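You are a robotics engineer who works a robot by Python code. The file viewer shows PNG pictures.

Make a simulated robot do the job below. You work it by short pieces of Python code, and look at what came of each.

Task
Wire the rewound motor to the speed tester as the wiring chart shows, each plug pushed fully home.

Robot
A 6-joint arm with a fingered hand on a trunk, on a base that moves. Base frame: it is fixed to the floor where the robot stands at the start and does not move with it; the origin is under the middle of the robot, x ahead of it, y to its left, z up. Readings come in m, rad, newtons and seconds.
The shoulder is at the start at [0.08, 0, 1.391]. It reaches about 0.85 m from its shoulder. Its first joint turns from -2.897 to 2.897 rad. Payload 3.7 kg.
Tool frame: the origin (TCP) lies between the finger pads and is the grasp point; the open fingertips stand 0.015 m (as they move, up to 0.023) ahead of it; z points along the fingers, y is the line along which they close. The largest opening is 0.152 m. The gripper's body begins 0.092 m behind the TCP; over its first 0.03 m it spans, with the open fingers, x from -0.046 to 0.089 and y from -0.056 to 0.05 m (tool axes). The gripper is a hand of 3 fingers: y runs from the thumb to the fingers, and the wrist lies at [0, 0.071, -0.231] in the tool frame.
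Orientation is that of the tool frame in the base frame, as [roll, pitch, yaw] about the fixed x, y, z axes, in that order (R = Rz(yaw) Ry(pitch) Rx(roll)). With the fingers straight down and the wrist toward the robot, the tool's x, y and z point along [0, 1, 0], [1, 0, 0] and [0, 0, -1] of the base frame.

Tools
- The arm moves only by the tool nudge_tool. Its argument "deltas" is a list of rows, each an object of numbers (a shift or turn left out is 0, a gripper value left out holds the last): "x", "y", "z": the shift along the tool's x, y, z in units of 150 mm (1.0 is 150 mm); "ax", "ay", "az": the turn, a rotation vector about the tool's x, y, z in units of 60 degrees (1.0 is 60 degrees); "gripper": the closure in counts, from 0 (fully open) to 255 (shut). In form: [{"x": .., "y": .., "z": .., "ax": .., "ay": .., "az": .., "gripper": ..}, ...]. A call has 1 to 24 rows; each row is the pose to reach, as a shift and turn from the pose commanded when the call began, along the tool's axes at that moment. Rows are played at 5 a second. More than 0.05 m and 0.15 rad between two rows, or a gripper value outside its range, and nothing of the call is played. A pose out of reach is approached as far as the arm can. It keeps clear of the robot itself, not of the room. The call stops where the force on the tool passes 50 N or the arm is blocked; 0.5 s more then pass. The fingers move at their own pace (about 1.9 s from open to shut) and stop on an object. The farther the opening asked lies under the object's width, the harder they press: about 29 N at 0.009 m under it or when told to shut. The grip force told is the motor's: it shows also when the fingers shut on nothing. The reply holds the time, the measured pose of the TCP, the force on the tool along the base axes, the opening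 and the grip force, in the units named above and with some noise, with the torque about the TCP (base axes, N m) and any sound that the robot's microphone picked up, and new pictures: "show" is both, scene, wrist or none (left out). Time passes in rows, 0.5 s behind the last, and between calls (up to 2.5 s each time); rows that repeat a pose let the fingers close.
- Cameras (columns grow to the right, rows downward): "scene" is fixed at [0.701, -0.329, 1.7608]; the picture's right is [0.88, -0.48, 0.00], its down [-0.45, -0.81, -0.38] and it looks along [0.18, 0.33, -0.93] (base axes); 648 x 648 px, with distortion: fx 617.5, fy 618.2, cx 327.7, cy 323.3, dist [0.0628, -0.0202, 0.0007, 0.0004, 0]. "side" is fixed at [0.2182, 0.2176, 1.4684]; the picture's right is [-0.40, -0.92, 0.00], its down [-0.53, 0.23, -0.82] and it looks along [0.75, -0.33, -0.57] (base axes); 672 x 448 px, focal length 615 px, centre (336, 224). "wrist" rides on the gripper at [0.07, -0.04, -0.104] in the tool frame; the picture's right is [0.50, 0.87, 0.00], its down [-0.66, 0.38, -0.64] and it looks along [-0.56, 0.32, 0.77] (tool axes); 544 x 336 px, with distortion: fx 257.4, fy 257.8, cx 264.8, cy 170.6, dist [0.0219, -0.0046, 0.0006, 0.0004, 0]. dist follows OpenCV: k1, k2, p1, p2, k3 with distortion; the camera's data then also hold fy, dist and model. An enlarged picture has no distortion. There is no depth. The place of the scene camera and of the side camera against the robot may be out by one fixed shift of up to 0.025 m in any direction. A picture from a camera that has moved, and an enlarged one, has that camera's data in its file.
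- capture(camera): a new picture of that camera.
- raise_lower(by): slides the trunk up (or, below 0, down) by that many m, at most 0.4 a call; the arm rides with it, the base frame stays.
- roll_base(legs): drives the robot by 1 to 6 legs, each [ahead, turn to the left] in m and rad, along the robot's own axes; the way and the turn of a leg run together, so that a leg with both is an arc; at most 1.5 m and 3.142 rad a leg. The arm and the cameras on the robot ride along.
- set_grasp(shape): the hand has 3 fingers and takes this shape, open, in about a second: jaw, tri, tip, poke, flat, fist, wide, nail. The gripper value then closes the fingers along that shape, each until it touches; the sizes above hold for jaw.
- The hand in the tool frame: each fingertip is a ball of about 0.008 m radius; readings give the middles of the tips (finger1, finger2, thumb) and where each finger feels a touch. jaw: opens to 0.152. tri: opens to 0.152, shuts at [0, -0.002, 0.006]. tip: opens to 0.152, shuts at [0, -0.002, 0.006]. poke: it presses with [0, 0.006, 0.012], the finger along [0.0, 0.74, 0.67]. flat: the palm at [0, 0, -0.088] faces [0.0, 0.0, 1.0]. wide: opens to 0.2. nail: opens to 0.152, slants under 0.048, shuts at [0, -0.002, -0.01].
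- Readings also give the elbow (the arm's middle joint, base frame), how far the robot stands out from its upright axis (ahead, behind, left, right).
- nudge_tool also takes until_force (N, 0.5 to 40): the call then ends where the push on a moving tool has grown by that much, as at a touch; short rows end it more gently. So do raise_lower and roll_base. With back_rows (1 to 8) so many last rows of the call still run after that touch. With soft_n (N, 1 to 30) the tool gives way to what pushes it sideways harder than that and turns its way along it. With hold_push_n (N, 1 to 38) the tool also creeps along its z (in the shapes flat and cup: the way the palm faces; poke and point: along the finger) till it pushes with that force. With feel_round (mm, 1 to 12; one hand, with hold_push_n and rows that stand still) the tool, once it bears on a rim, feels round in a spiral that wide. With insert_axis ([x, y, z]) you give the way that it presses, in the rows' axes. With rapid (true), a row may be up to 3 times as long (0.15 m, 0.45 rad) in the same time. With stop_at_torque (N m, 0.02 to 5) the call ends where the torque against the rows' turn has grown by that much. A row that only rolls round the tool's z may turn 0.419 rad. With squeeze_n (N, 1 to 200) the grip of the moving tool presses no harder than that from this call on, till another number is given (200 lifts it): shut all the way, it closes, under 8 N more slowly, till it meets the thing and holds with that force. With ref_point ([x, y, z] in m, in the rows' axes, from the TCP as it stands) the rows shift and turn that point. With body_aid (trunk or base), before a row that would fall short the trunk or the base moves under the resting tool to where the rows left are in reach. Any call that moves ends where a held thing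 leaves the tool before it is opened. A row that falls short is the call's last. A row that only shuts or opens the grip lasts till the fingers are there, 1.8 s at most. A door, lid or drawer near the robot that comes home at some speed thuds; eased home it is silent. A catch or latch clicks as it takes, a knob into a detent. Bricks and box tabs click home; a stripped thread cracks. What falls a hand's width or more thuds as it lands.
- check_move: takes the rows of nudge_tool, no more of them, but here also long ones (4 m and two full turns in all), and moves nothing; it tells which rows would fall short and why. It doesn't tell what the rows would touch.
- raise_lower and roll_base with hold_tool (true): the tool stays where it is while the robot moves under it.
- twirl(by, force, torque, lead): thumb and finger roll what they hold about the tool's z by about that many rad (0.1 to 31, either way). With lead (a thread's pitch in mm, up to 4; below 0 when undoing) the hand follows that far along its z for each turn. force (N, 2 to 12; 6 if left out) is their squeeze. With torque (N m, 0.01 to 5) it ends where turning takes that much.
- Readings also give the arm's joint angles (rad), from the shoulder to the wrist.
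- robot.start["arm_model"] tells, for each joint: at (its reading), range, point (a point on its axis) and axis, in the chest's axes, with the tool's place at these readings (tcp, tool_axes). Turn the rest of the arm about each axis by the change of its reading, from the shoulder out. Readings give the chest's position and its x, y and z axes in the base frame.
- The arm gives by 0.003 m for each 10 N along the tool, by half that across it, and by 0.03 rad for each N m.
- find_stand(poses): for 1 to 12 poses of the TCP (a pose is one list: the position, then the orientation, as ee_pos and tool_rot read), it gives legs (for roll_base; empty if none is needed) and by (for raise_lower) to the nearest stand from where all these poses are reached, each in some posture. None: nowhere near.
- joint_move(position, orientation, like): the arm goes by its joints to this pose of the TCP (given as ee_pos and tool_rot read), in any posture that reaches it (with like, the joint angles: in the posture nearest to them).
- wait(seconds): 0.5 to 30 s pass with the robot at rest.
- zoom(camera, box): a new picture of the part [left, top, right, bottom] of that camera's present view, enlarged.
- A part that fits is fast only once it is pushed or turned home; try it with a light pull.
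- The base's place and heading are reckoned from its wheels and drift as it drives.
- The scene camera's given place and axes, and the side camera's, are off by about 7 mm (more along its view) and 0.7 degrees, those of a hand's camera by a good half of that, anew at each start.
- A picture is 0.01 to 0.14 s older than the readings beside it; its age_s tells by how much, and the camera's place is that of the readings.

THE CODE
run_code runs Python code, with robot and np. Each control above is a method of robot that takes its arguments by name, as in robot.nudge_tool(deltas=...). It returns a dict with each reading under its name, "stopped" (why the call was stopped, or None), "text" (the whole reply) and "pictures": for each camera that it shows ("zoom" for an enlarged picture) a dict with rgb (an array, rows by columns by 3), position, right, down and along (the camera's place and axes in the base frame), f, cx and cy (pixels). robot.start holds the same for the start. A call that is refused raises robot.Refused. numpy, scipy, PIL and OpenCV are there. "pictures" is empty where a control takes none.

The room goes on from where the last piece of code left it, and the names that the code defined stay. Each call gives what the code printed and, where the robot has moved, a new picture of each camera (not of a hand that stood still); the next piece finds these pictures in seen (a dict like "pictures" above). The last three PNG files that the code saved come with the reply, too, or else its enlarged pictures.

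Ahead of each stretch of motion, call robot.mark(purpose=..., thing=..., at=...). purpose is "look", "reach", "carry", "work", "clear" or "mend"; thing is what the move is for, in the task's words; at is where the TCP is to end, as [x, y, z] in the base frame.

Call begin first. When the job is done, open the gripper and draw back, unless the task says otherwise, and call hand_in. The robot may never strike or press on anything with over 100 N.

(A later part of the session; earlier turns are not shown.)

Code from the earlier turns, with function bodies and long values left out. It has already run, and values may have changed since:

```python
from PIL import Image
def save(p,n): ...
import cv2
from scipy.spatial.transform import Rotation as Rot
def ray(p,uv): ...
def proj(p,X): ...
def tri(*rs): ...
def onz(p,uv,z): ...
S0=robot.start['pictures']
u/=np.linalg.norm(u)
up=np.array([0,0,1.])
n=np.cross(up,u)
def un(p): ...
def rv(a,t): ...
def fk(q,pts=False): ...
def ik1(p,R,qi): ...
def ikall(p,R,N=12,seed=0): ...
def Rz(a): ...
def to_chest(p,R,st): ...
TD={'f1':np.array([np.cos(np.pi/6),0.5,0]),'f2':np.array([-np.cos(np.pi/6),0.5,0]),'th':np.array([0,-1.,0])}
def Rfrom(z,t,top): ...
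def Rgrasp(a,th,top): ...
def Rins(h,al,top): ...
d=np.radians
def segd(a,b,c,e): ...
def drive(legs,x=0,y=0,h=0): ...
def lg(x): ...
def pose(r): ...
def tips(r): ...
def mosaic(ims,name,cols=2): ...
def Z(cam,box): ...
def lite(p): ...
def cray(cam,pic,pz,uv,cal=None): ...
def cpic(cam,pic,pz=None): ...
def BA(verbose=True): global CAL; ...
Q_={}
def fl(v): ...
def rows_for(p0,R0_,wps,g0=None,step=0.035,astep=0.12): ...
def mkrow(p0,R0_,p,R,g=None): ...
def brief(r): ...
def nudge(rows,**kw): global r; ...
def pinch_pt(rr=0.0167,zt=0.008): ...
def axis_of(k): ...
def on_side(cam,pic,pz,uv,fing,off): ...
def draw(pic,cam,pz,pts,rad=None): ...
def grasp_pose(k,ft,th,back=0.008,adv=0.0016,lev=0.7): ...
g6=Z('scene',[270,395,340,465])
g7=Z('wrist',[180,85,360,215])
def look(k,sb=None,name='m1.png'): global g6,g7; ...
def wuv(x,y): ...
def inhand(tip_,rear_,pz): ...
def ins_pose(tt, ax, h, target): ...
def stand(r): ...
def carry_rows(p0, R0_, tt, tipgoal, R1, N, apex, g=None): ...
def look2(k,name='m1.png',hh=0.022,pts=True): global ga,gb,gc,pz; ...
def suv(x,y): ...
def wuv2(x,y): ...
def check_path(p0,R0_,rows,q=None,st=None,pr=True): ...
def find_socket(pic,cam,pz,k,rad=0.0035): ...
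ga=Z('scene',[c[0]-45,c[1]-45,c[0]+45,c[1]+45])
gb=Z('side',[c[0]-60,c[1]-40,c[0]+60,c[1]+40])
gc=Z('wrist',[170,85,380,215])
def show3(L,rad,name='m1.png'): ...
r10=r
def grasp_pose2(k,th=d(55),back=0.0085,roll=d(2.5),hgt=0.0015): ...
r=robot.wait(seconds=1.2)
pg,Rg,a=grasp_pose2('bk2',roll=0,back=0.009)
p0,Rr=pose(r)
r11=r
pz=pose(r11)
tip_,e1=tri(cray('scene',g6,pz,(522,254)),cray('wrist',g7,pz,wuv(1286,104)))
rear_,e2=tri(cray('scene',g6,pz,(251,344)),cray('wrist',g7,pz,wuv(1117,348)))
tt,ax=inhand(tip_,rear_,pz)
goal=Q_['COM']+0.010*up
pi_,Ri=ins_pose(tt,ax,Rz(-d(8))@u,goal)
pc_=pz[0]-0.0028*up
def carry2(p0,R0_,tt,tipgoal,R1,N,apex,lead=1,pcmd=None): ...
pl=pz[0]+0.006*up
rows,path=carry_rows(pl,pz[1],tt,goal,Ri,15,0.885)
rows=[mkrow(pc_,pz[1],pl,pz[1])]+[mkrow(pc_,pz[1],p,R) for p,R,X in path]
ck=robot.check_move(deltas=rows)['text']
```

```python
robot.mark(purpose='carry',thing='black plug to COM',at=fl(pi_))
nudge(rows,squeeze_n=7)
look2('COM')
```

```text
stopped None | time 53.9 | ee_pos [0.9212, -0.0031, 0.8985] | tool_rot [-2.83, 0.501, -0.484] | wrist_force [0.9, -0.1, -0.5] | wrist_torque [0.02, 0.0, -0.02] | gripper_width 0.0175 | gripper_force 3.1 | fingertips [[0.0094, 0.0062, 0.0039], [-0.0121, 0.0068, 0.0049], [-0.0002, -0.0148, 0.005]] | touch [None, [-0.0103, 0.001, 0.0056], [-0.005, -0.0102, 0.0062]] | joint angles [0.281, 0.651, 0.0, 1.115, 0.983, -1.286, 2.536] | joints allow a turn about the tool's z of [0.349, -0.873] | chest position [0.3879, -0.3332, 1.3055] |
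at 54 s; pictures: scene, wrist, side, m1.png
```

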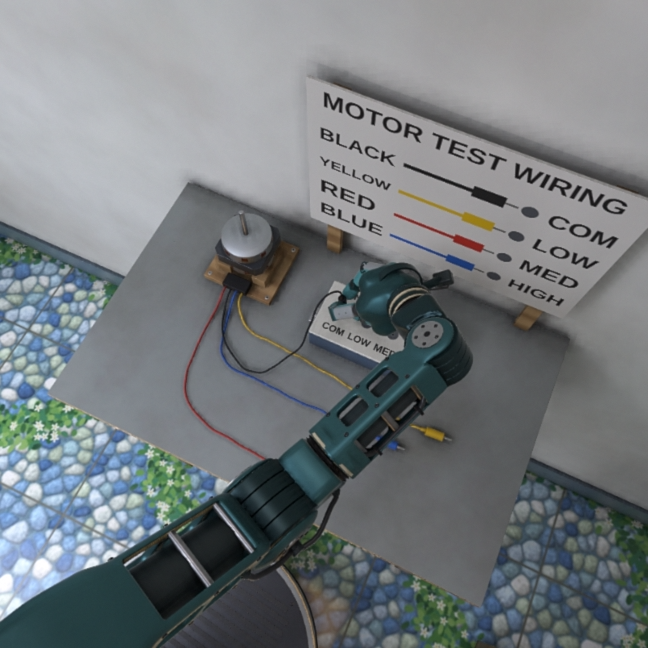

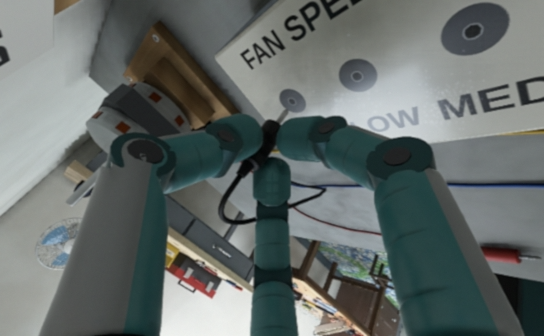

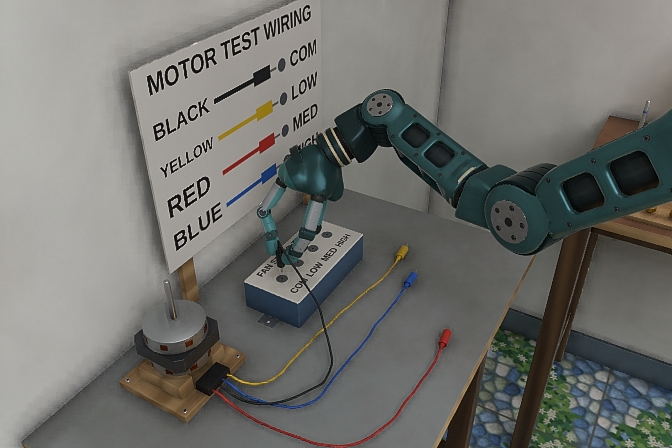

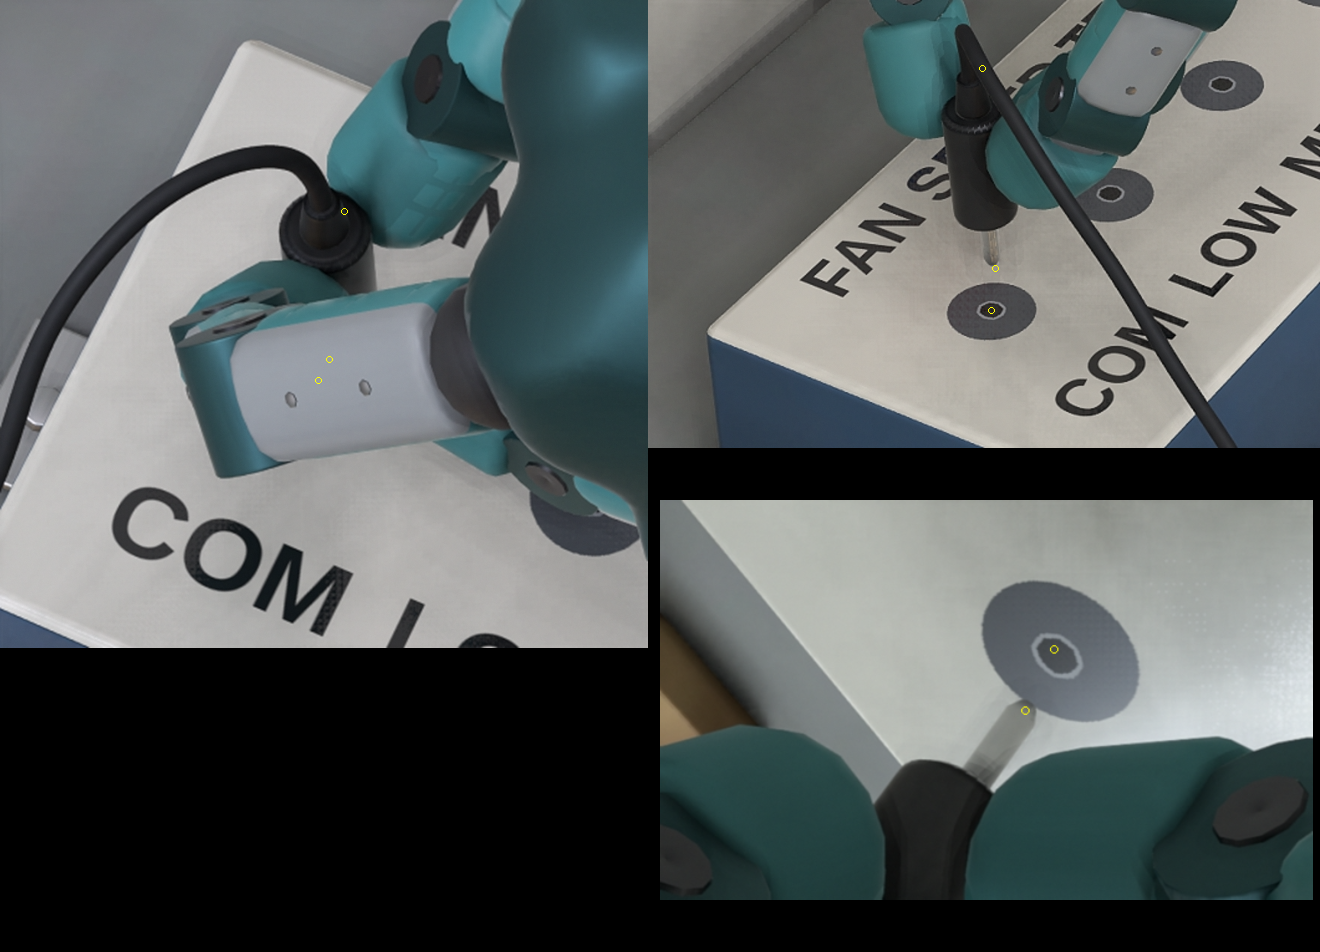

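```python
r12=r
gd=Z('wrist',[220,85,350,195]);Image.fromarray(cv2.resize(gd['rgb'],None,fx=2,fy=2)).save('m1.png')
sock,e=tri(cray('side',gb,pz,suv(991,310.5)),cray('wrist',gc,pz,wuv2(1057,656)));print(un(sock),e)
tip_,e=tri(cray('side',gb,pz,suv(991.5,265)),cray('wrist',gc,pz,wuv2(1029,702)));print(un(tip_),e)
rear_,e=tri(cray('side',gb,pz,suv(968,80)),cray('scene',ga,pz,(320,205)));print(un(rear_),e)
print(np.linalg.norm(tip_-rear_),un(tip_-sock),un(rear_-tip_),2*proj(cpic('wrist',gd,pz),rear_))
```

```text
[0.5321 0.745  0.852 ] [np.float64(0.00034678351438900907), np.float64(0.0003467835143888514)]
[0.5347 0.746  0.8616] [np.float64(0.00040793407478319666), np.float64(0.00040793407478320593)]
[0.5305 0.7458 0.9108] [np.float64(0.000494648433284821), np.float64(0.0004946484332849009)]
0.04937522539084267 [0.0025 0.0011 0.0096] [-0.0041 -0.0002  0.0492] [268.7517 530.4368]
at 54 s; pictures: m1.png
```

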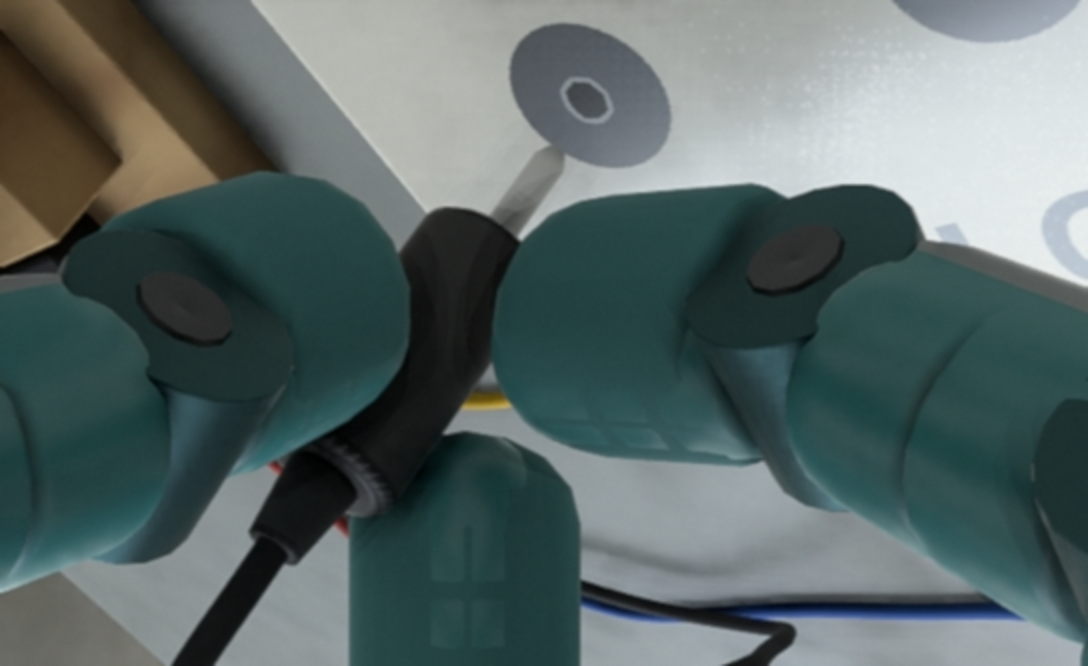

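```python
def insert_rows(pz,tip_,rear_,sock,levels):
    p0,R=pz;ax_=tip_-rear_;ax_/=np.linalg.norm(ax_)
    w=np.cross(ax_,-up);Qr=Rot.from_rotvec(w/np.linalg.norm(w)*np.arcsin(np.linalg.norm(w))).as_matrix()
    R1=Qr@R;off=Qr@(p0-tip_)
    return [mkrow(p0,R,sock+z*up+off,R1) for z in levels],sock+off,R1
rows,pe,R1=insert_rows(pz,tip_,rear_,sock,[0.006,0.003,0.001,-0.001,-0.004,-0.007,-0.010,-0.013,-0.015])
robot.mark(purpose='work',thing='black plug into COM',at=fl(pe-0.014*up))
tt,ax=inhand(tip_,rear_,pz)
nudge(rows,until_force=4)
look2('COM',hh=0.012);print('tip depth',un(pz[0]+pz[1]@tt-sock))
```

```text
tip in tool [0.0105 0.0033 0.0371] axis [0.5462 0.2884 0.7865] alpha 38.142153276028296
stopped None | time 56.0 | ee_pos [0.9196, -0.0044, 0.8726] | tool_rot [-2.786, 0.571, -0.462] | wrist_force [0.2, -0.4, 0.3] | wrist_torque [0.01, 0.03, 0.0] | gripper_width 0.017 | gripper_force 3.2 | fingertips [[0.0094, 0.0062, 0.0039], [-0.0103, 0.0057, 0.0036], [-0.0004, -0.0135, 0.0041]] | touch [None, [-0.0099, 0.0002, 0.0109], [-0.0055, -0.0111, 0.0082]] | joint angles [0.309, 0.674, 0.0, 0.927, 1.101, -1.236, 2.403] | joints allow a turn about the tool's z of [0.349, -0.524] | chest position [0.3879, -0.3334, 1.3055] | 
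tip depth [-0.0002 -0.0009 -0.0153]
at 56 s; pictures: scene, wrist, side, m1.png
```

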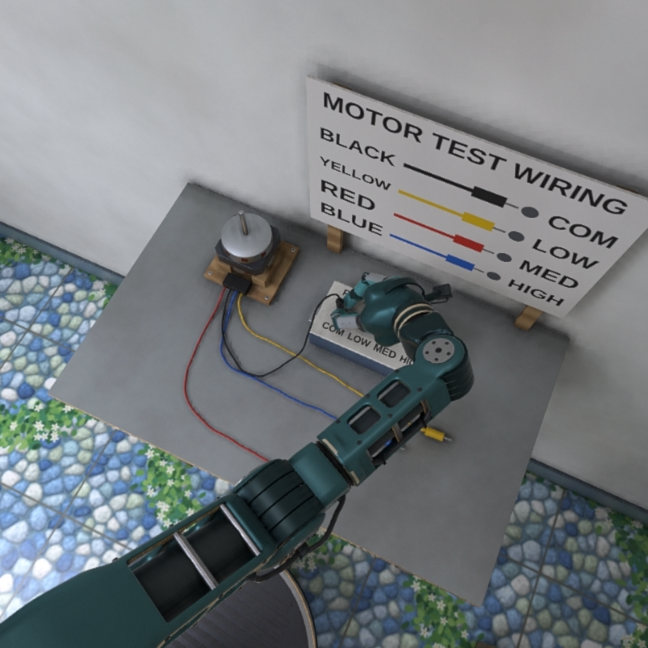

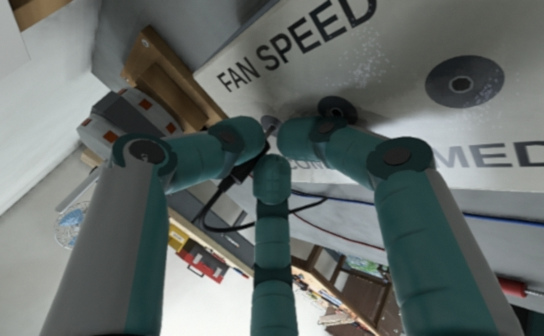

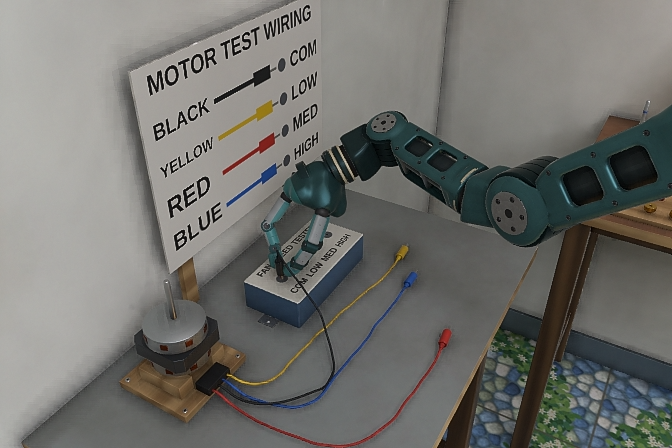

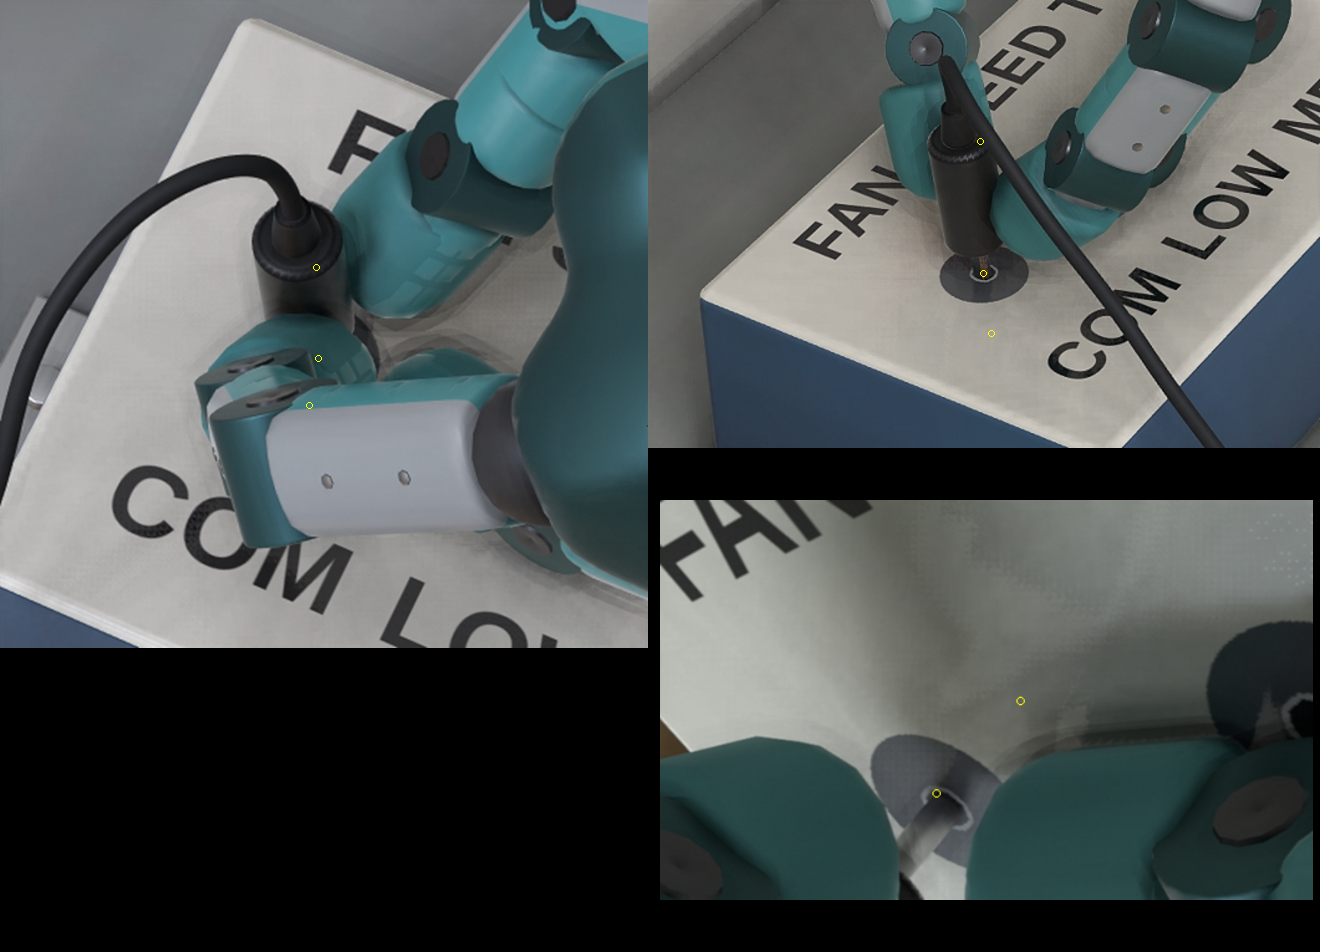

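```python
r13=r
rear_,e=tri(cray('side',gb,pz,suv(952,108)),cray('scene',ga,pz,(292,205)));print(un(rear_-Q_['COM']),e)
gs=Z('side',[258,250,309,284]);gd=Z('wrist',[220,95,330,195])
mosaic([gs['rgb'],cv2.resize(gd['rgb'],None,fx=1.3,fy=1.3)],'m1.png')
print([un(t-Q_['COM']) for t in tips(r)],[un(pz[0]+pz[1]@np.array(t)-Q_['COM']) for t in r['touch'] if t])
print(proj(cpic('side',gs),Q_['COM']),gs['f'])
```

```text
[-0.0059  0.0008  0.046 ] [np.float64(3.902392405438538e-05), np.float64(3.9023924054278904e-05)]
[array([ 0.0198, -0.007 ,  0.0109]), array([ 0.0051, -0.0142,  0.022 ]), array([0.0071, 0.0073, 0.0219])] [array([-0.0005, -0.0084,  0.0176]), array([0.0015, 0.0035, 0.0207])]
[315.8502 377.3503] 8109.3
at 56 s; pictures: m1.png
```

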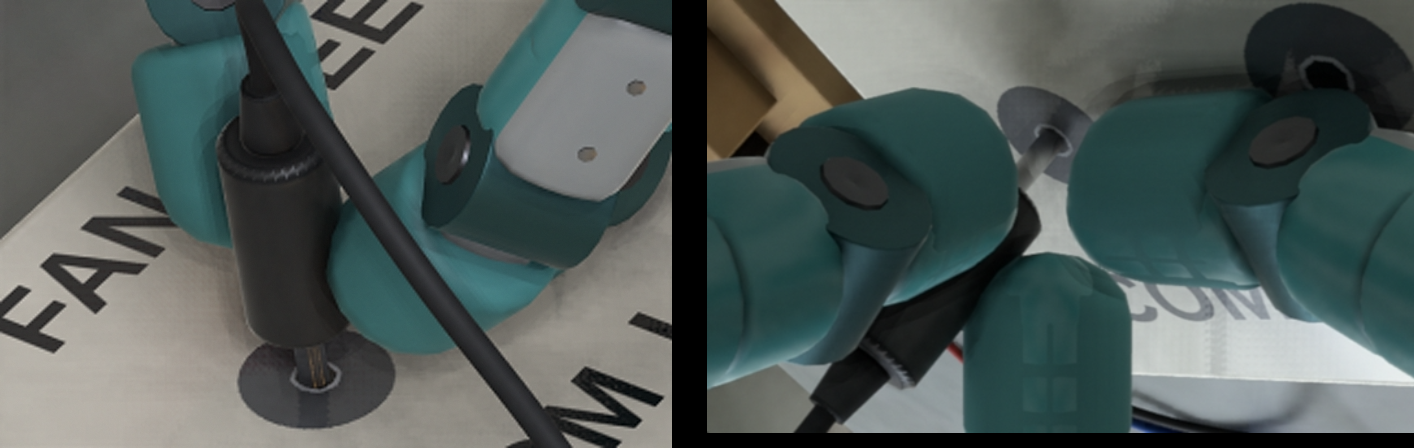

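```python
p10=pose(r10)
cb,e=tri(cray('side',S0['side'],None,(207,219)),cray('scene',S0['scene'],None,(279,215)));cb=p10[1].T@(cb-p10[0]);print('camera box in tool',cb,e)
def tipmodel(rr,zt=0.006): return [TD[k]*rr+np.array([0,0,zt]) for k in('f1','f2','th')]
def upright_rows(r,sock,psi,g0,hgt=0.030,lean=np.zeros(3),gopen=205):
    p0,Rr=pose(r);T_=tips(r);mid=(T_[1]+T_[2])/2;mt=Rr.T@(mid-p0)
    Rf=Rins(Rz(-psi)@u,0,'f1');pf=sock+lean+(hgt+0.006)*up
    rvv=Rot.from_matrix(Rr.T@Rf).as_rotvec();midf=pf+Rf@mt
    out=[]
    for w,s in [(0.1,0),(0.22,0),(0.35,0.03),(0.5,0.2),(0.65,0.45),(0.8,0.7),(0.92,0.9),(1,1)]:
        R=Rr@Rot.from_rotvec(rvv*w).as_matrix();p=mid+(midf-mid)*s-R@mt
        out.append((p,R))
    return [mkrow(p0,Rr,p,R,gopen) for p,R in out],out
rows,out=upright_rows(r13,Q_['COM'],d(8),238,lean=-0.002*u)
axp=Q_['COM'];axd=(rear_-axp)/np.linalg.norm(rear_-axp)
for p,R in out:
    T_=[p+R@t for t in tipmodel(0.0235)]
    print([round(float(np.linalg.norm(np.cross(t-axp,axd))),4) for t in T_],[round(float(t[2]-axp[2]),4) for t in T_],un(p+R@cb))
mx=check_path(*pose(r13),rows)
ck=robot.check_move(deltas=rows)['text'];print(ck)
```

```text
camera box in tool [ 0.079  -0.045  -0.1237] [np.float64(0.0006562811650433237), np.float64(0.000656281165043303)]
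[0.0306, 0.0239, 0.0176] [0.0033, 0.0233, 0.0227] [0.6636 0.8034 0.9485]
[0.0322, 0.0238, 0.0176] [0.0052, 0.0229, 0.0223] [0.6572 0.8043 0.9576]
[0.0334, 0.0237, 0.0176] [0.0077, 0.0226, 0.0222] [0.6491 0.8055 0.9671]
[0.0327, 0.023, 0.0178] [0.0122, 0.0238, 0.0235] [0.6369 0.8077 0.9786]
[0.0306, 0.0224, 0.0186] [0.0175, 0.0257, 0.0255] [0.6225 0.8104 0.9899]
[0.0283, 0.0223, 0.02] [0.023, 0.0277, 0.0276] [0.6074 0.8131 1.    ]
[0.0262, 0.0226, 0.0215] [0.0274, 0.0293, 0.0292] [0.5948 0.8154 1.0073]
[0.0252, 0.0228, 0.0223] [0.03, 0.03, 0.03] [0.5866 0.8167 1.0114]
0 [0.5458 0.7402 0.8731] [ 0.29  0.66  0.    1.    1.02 -1.24  2.45] 0.0 cam [0.6662 0.8095 0.9453]
3 [0.5427 0.7412 0.8772] [ 0.18  0.62  0.    1.21  0.71 -1.28  2.58] 0.0 cam [0.6402 0.8137 0.9759]
6 [0.5319 0.7449 0.8863] [ 0.03  0.63  0.    1.32  0.38 -1.33  2.67] 0.0 cam [0.5987 0.8213 1.0054]
7 [0.5302 0.7454 0.8877] [ 0.01  0.64  0.    1.32  0.32 -1.33  2.68] 0.0 cam [0.5907 0.8227 1.0097]
max cam n 0.823
every row is in reach
fingertips at the last pose, as now bent (base frame): [[0.921, 0.002, 0.883], [0.904, 0.012, 0.883], [0.923, 0.024, 0.883]]
at 56 s; pictures: scene, wrist, side
```

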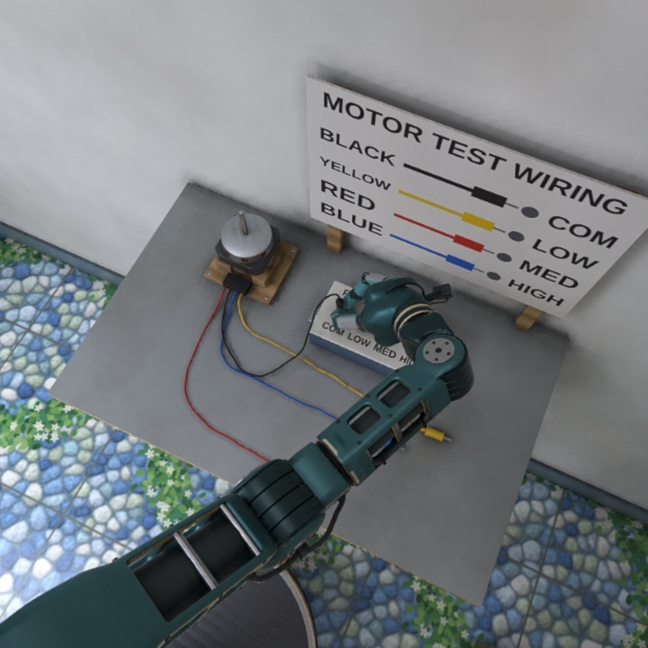

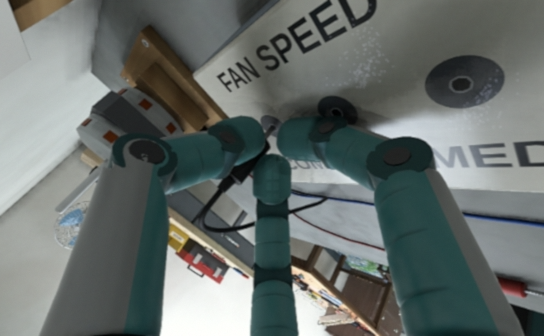

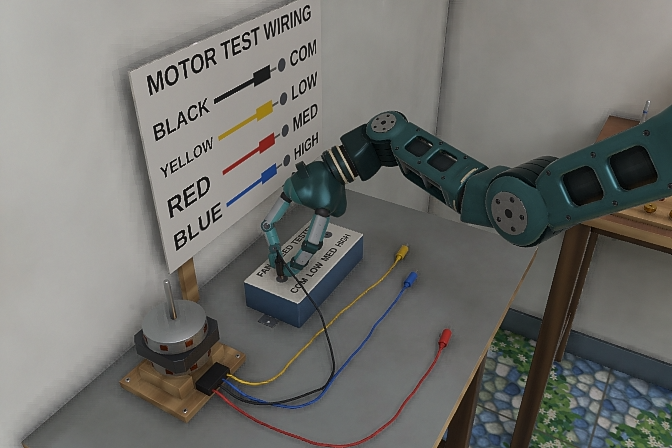

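```python
def upright_rows(r,sock,psi,hgt=0.030,lean=np.zeros(3)):
    p0,Rr=pose(r);T_=tips(r);mid=(T_[1]+T_[2])/2;mt=Rr.T@(mid-p0)
    Rf=Rins(Rz(-psi)@u,0,'f1');pf=sock+lean+(hgt+0.006)*up
    rvv=Rot.from_matrix(Rr.T@Rf).as_rotvec();midf=pf+Rf@mt
    rows=[]
    for w,s,g in [(0.14,0,226),(0.3,0,219),(0.46,0.08,212),(0.62,0.35,206),(0.78,0.65,206),(0.92,0.9,206),(1,1,206)]:
        R=Rr@Rot.from_rotvec(rvv*w).as_matrix();p=mid+(midf-mid)*s-R@mt
        rows.append(mkrow(p0,Rr,p,R,g))
    return rows,pf
rows,pf=upright_rows(r13,Q_['COM'],d(8),lean=-0.0025*u-0.0015*n)
robot.mark(purpose='mend',thing='black plug in COM',at=fl(pf))
nudge(rows)
def look3(k,name='m1.png',hh=0.02):
    global ga,gb,gc,pz
    pz=pose(r);X=Q_[k]+hh*up
    c=proj(cpic('scene',S0['scene']),X);ga=Z('scene',[c[0]-30,c[1]-30,c[0]+30,c[1]+30])
    c=proj(cpic('side',S0['side']),X);gb=Z('side',[c[0]-45,c[1]-30,c[0]+45,c[1]+30])
    gc=Z('wrist',[180,75,370,205])
    show3(tips(r)+[Q_[k],Q_[k]+0.028*up],[0.008]*3+[0,0],name)
    print('tips',[un(t-Q_[k]) for t in tips(r)])
look3('COM')
```

```text
stopped None | time 57.9 | ee_pos [0.9142, 0.0121, 0.8879] | tool_rot [3.134, -0.002, -0.559] | wrist_force [0.2, 0.1, -0.3] | wrist_torque [-0.01, -0.02, -0.04] | gripper_width 0.0298 | gripper_force 0.0 | fingertips [[0.0203, 0.0106, 0.0063], [-0.0205, 0.0112, 0.0058], [0.0009, -0.0229, 0.0056]] | joint angles [0.003, 0.637, 0.0, 1.323, 0.311, -1.339, 2.683] | joints allow a turn about the tool's z of [0.175, -1.396] | chest position [0.3878, -0.3334, 1.3055] | 
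tips [array([ 0.0198, -0.0022,  0.03  ]), array([-0.0178, -0.0179,  0.0305]), array([-0.0107,  0.0217,  0.0304])]
at 58 s; pictures: scene, wrist, side, m1.png
```

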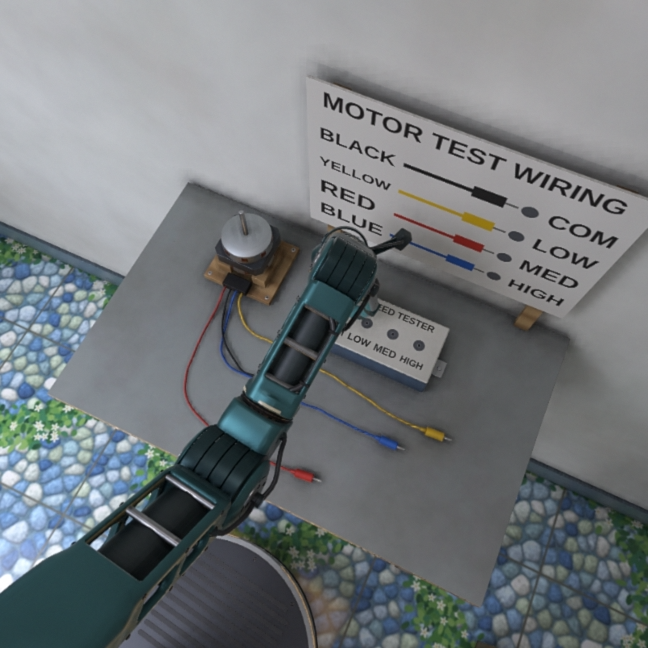

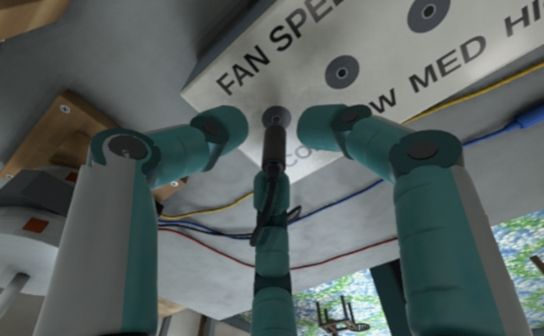

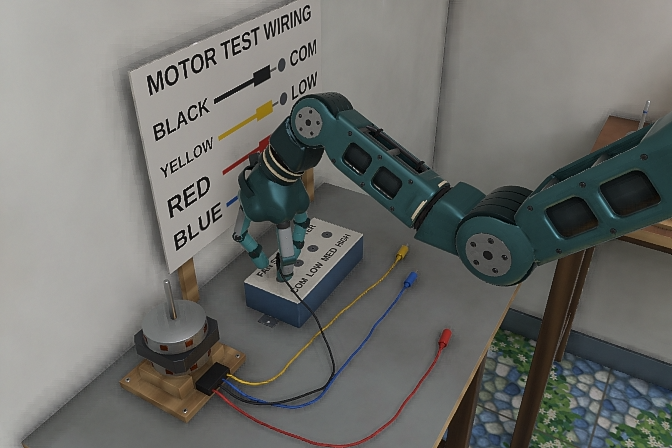

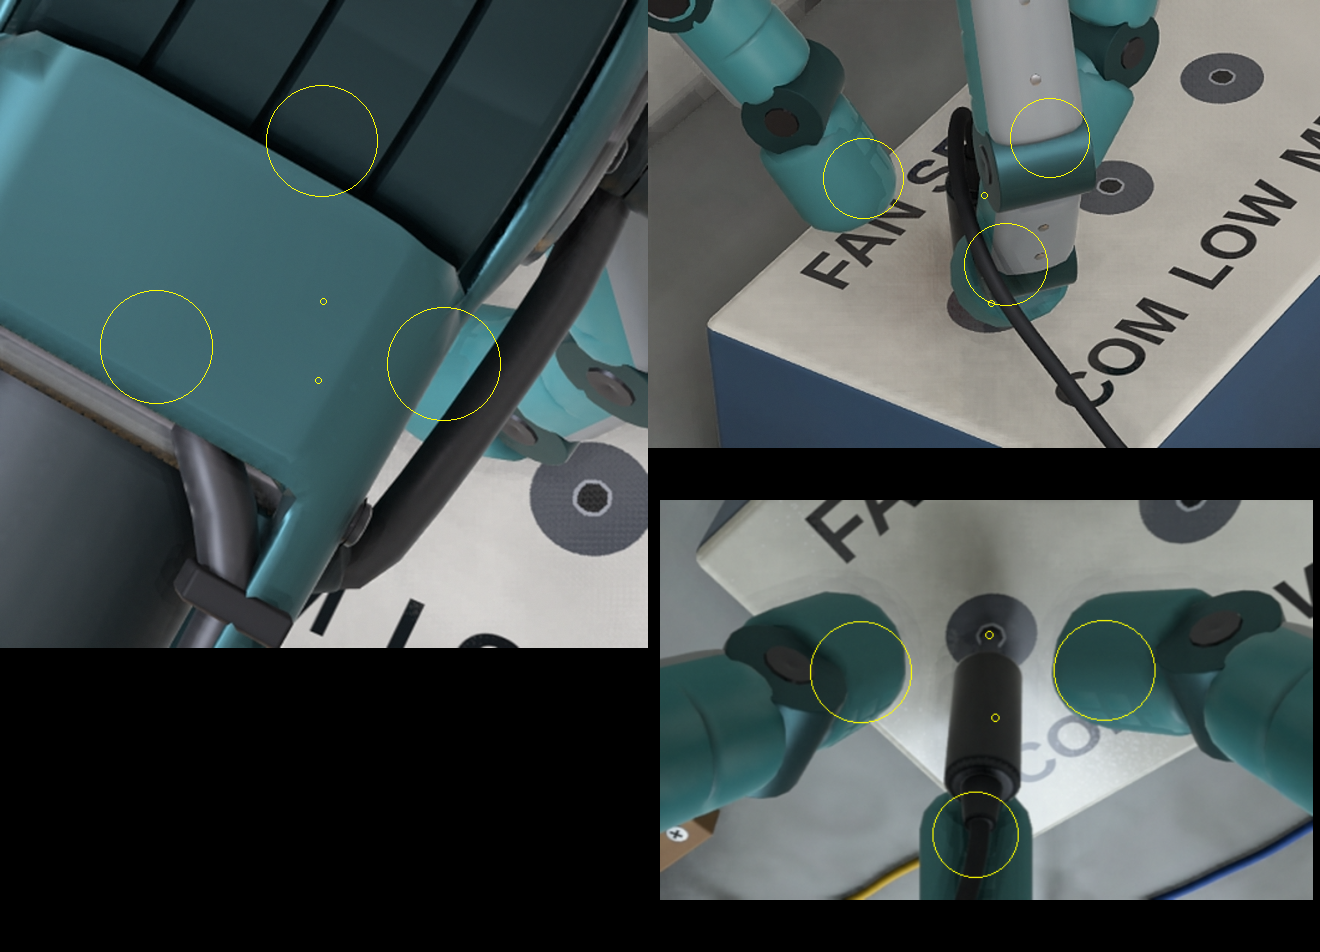

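```python
r14=r
p0,Rr=pose(r);T_=tips(r);cen=sum(T_)/3
sh=Q_['COM']-cen;sh[2]=0;print(un(sh))
robot.mark(purpose='work',thing='black plug into COM',at=fl(p0+sh-0.01*up))
rows=[mkrow(p0,Rr,p0+sh*s,Rr,g) for s,g in [(0.1,218),(0.3,230),(0.6,242),(1,255),(1,255),(1,255)]]
nudge(rows,squeeze_n=22)
look3('COM')
```

```text
[ 0.0029 -0.0005  0.    ]
stopped None | time 59.7 | ee_pos [0.9154, 0.0096, 0.8874] | tool_rot [3.135, 0.002, -0.558] | wrist_force [-0.3, 1.9, 0.1] | mean force [-0.6, 0.82, 0.22] | wrist_torque [0.09, 0.03, -0.03] | gripper_width 0.0197 | gripper_force 22.5 | fingertips [[0.0098, 0.0061, 0.0029], [-0.0093, 0.0051, 0.0016], [0.0001, -0.013, 0.0033]] | touch [[0.0049, 0.0035, 0.0027], [-0.0049, 0.003, 0.0017], [0.0006, -0.007, 0.0035]] | joint angles [0.01, 0.635, 0.0, 1.325, 0.318, -1.34, 2.677] | joints allow a turn about the tool's z of [0.175, -1.396] | chest position [0.3878, -0.3331, 1.3055] | 
tips [array([ 0.0111, -0.0024,  0.0328]), array([-0.007 , -0.0086,  0.0342]), array([-0.005 ,  0.0117,  0.0323])]
at 60 s; pictures: scene, wrist, side, m1.png
```

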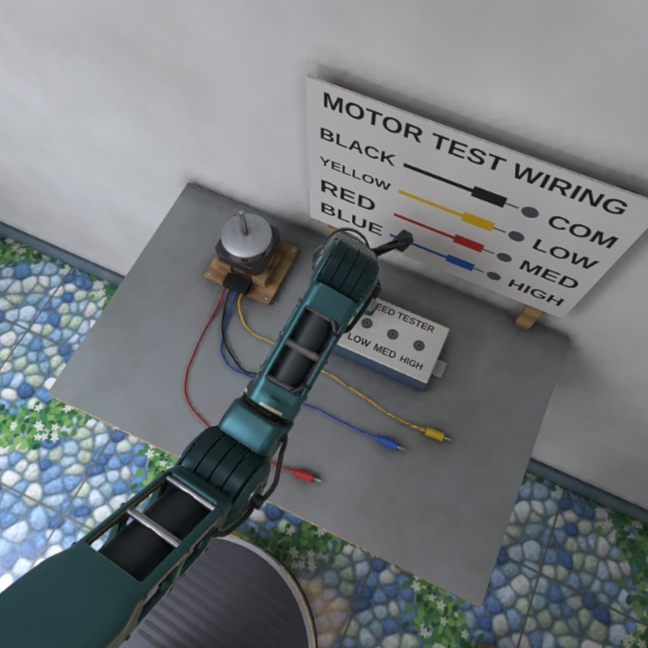

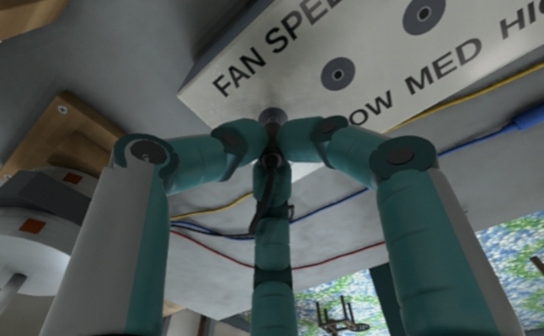

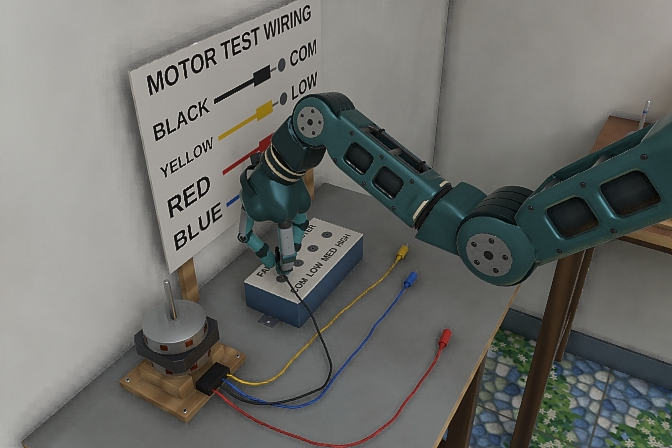

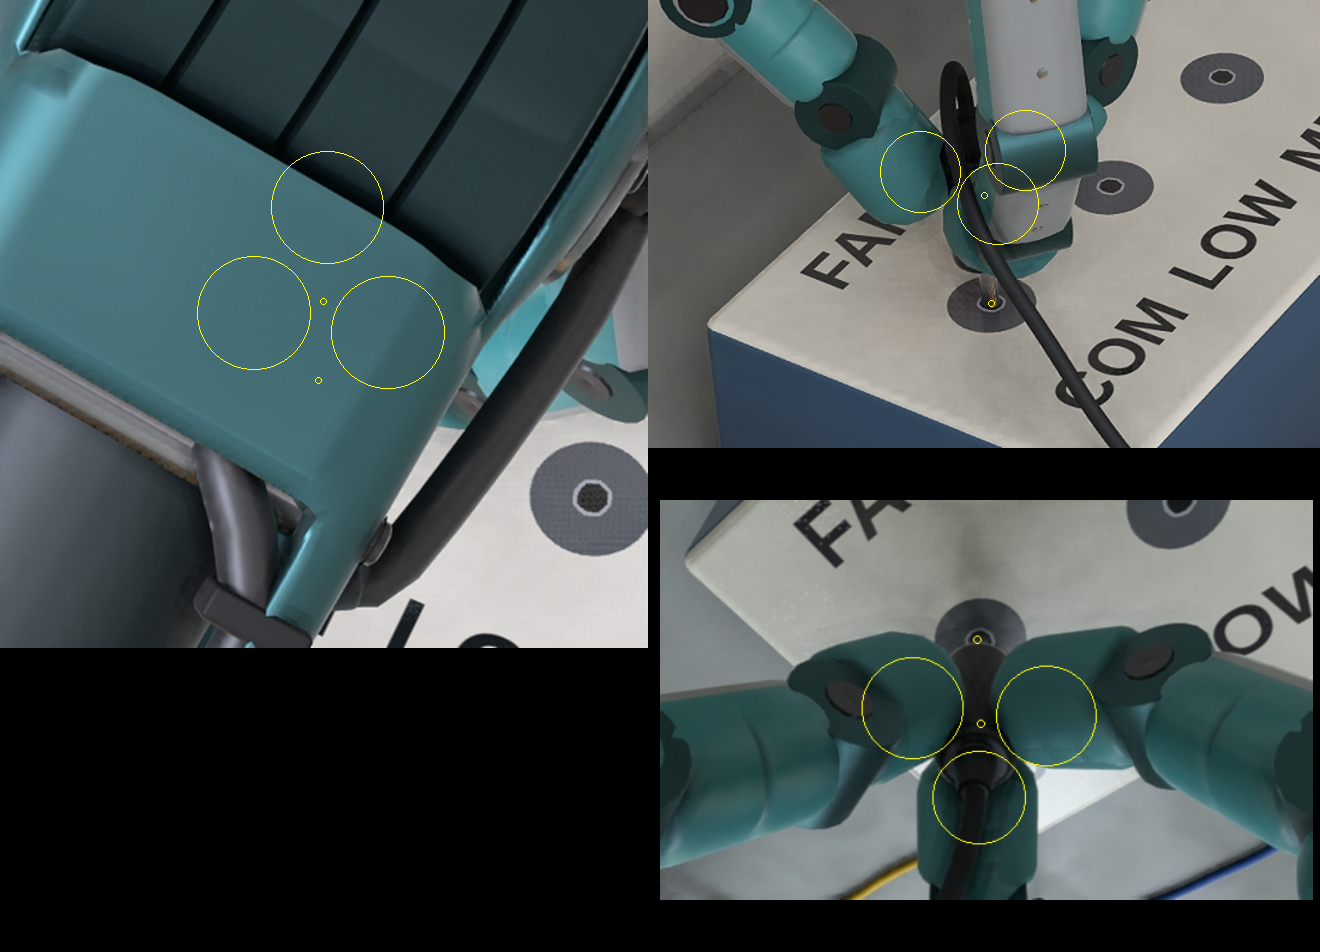

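```python
r15=r
p0,Rr=pose(r)
rows=[mkrow(p0,Rr,p0-dz*up,Rr) for dz in np.arange(0.002,0.0221,0.002)]
nudge(rows,until_force=22)
look3('COM');print(pose(r)[0]-p0)
```

```text
stopped None | time 62.3 | ee_pos [0.9165, 0.01, 0.8751] | tool_rot [-3.14, -0.001, -0.558] | wrist_force [-2.8, -1.8, 13.9] | wrist_torque [0.03, 0.02, 0.0] | gripper_width 0.0203 | gripper_force 22.4 | fingertips [[0.01, 0.0063, 0.0022], [-0.0093, 0.0051, 0.0016], [0.0001, -0.013, 0.0033]] | touch [[0.0059, 0.0034, 0.003], [-0.0046, 0.0028, 0.0013], [0.001, -0.0077, 0.0031]] | joint angles [0.01, 0.625, 0.0, 1.283, 0.323, -1.285, 2.658] | joints allow a turn about the tool's z of [0.175, -1.222] | chest position [0.3847, -0.3345, 1.306] | heard snap | 
tips [array([ 0.0117, -0.0013,  0.0212]), array([-0.0067, -0.0074,  0.0218]), array([-0.0047,  0.0129,  0.0201])]
[ 0.0011  0.0004 -0.0123]
at 62 s; pictures: scene, wrist, side, m1.png
```

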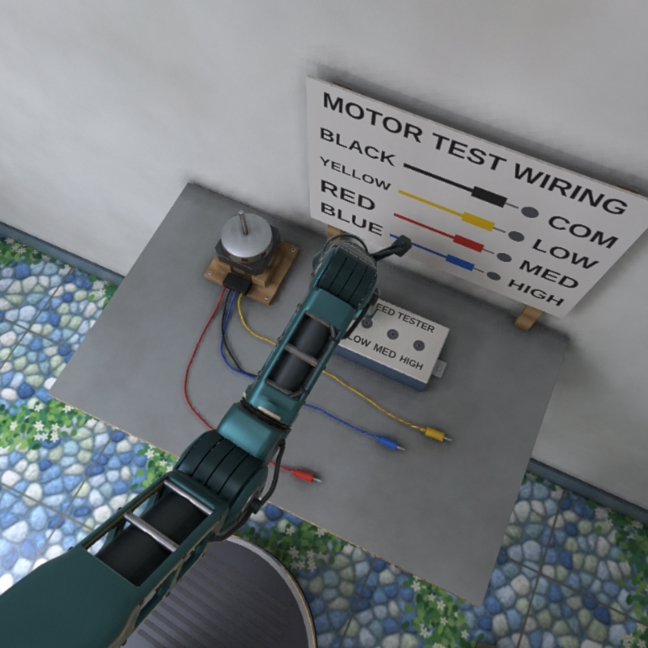

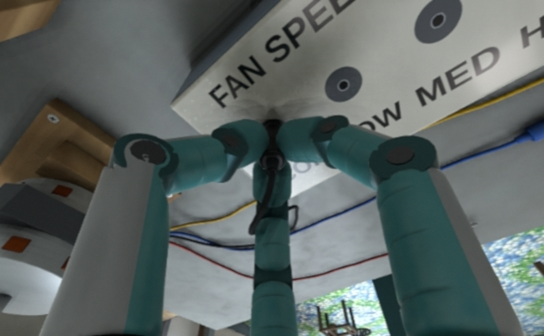

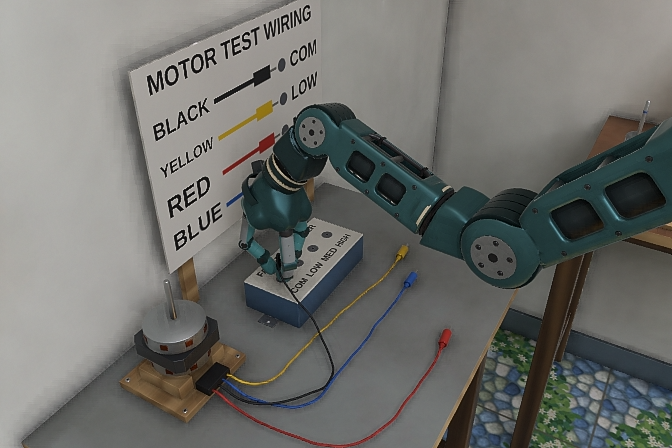

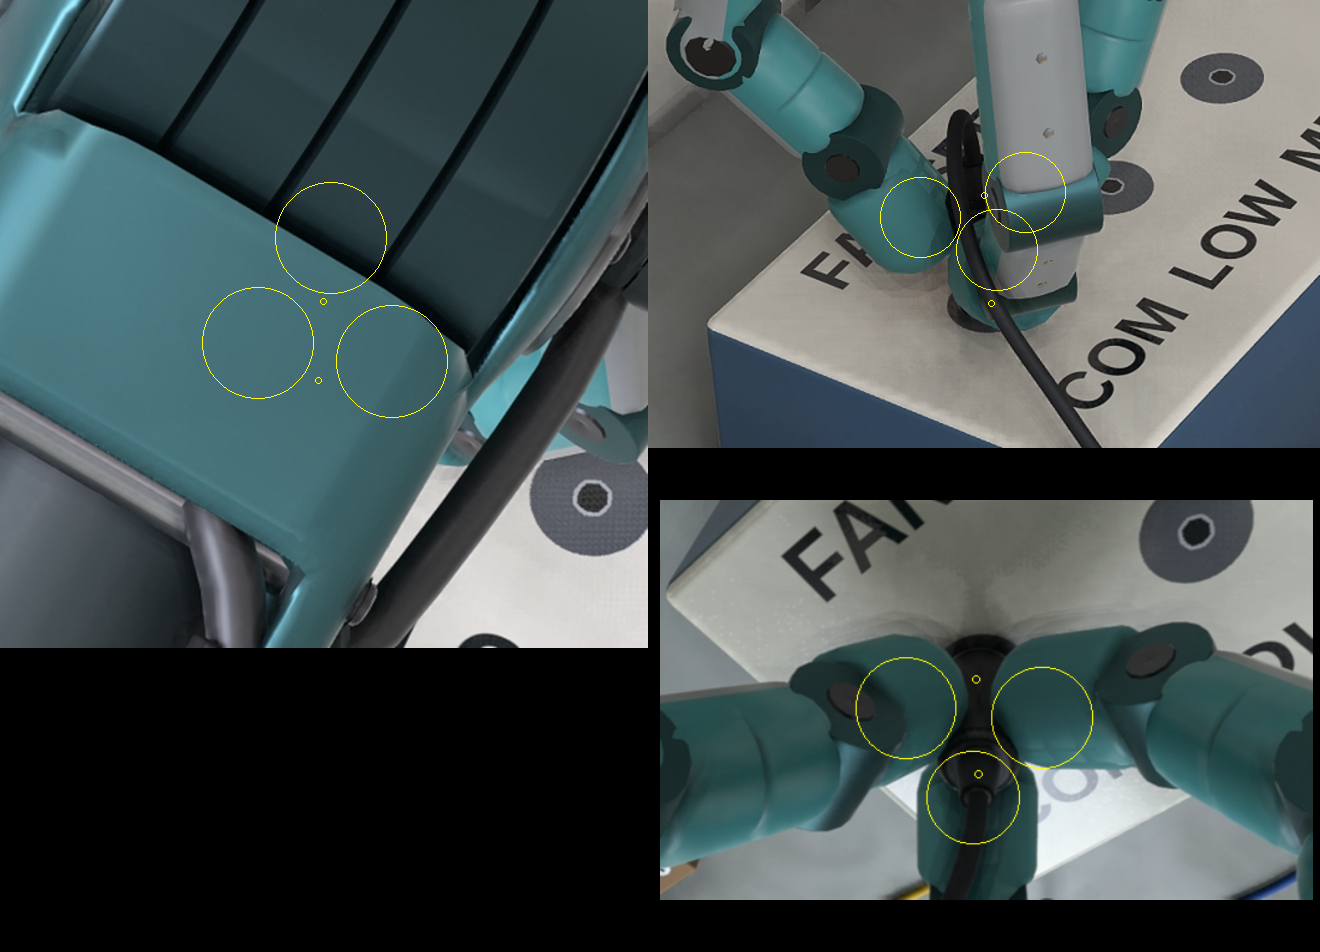

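```python
r16=r
p0,Rr=pose(r)
robot.mark(purpose='work',thing='black plug, light pull',at=fl(p0+0.001*up))
rows=[mkrow(p0,Rr,p0+dz*up,Rr) for dz in (0.005,0.009,0.012,0.012,0.012)]
nudge(rows)
look3('COM');print(pose(r)[0]-p0)
```

```text
stopped None | time 63.9 | ee_pos [0.9131, 0.0089, 0.8773] | tool_rot [3.134, 0.004, -0.556] | wrist_force [-1.4, 1.1, 0.7] | mean force [-1.27, -0.1, 0.25] | wrist_torque [0.0, 0.05, 0.01] | gripper_width 0.0202 | gripper_force 22.3 | fingertips [[0.0099, 0.0061, 0.0029], [-0.01, 0.0054, 0.0028], [0.0001, -0.013, 0.0033]] | touch [[0.0052, 0.0037, 0.0032], [-0.0045, 0.0039, 0.0027], [0.0013, -0.0064, 0.0032]] | joint angles [0.01, 0.625, 0.0, 1.299, 0.319, -1.307, 2.665] | joints allow a turn about the tool's z of [0.175, -1.396] | chest position [0.39, -0.3326, 1.3068] | 
tips [array([ 0.0104, -0.0046,  0.0227]), array([-0.0083, -0.0114,  0.0229]), array([-0.0059,  0.0094,  0.0222])]
[-0.0034 -0.0011  0.0022]
at 64 s; pictures: scene, wrist, side, m1.png
```

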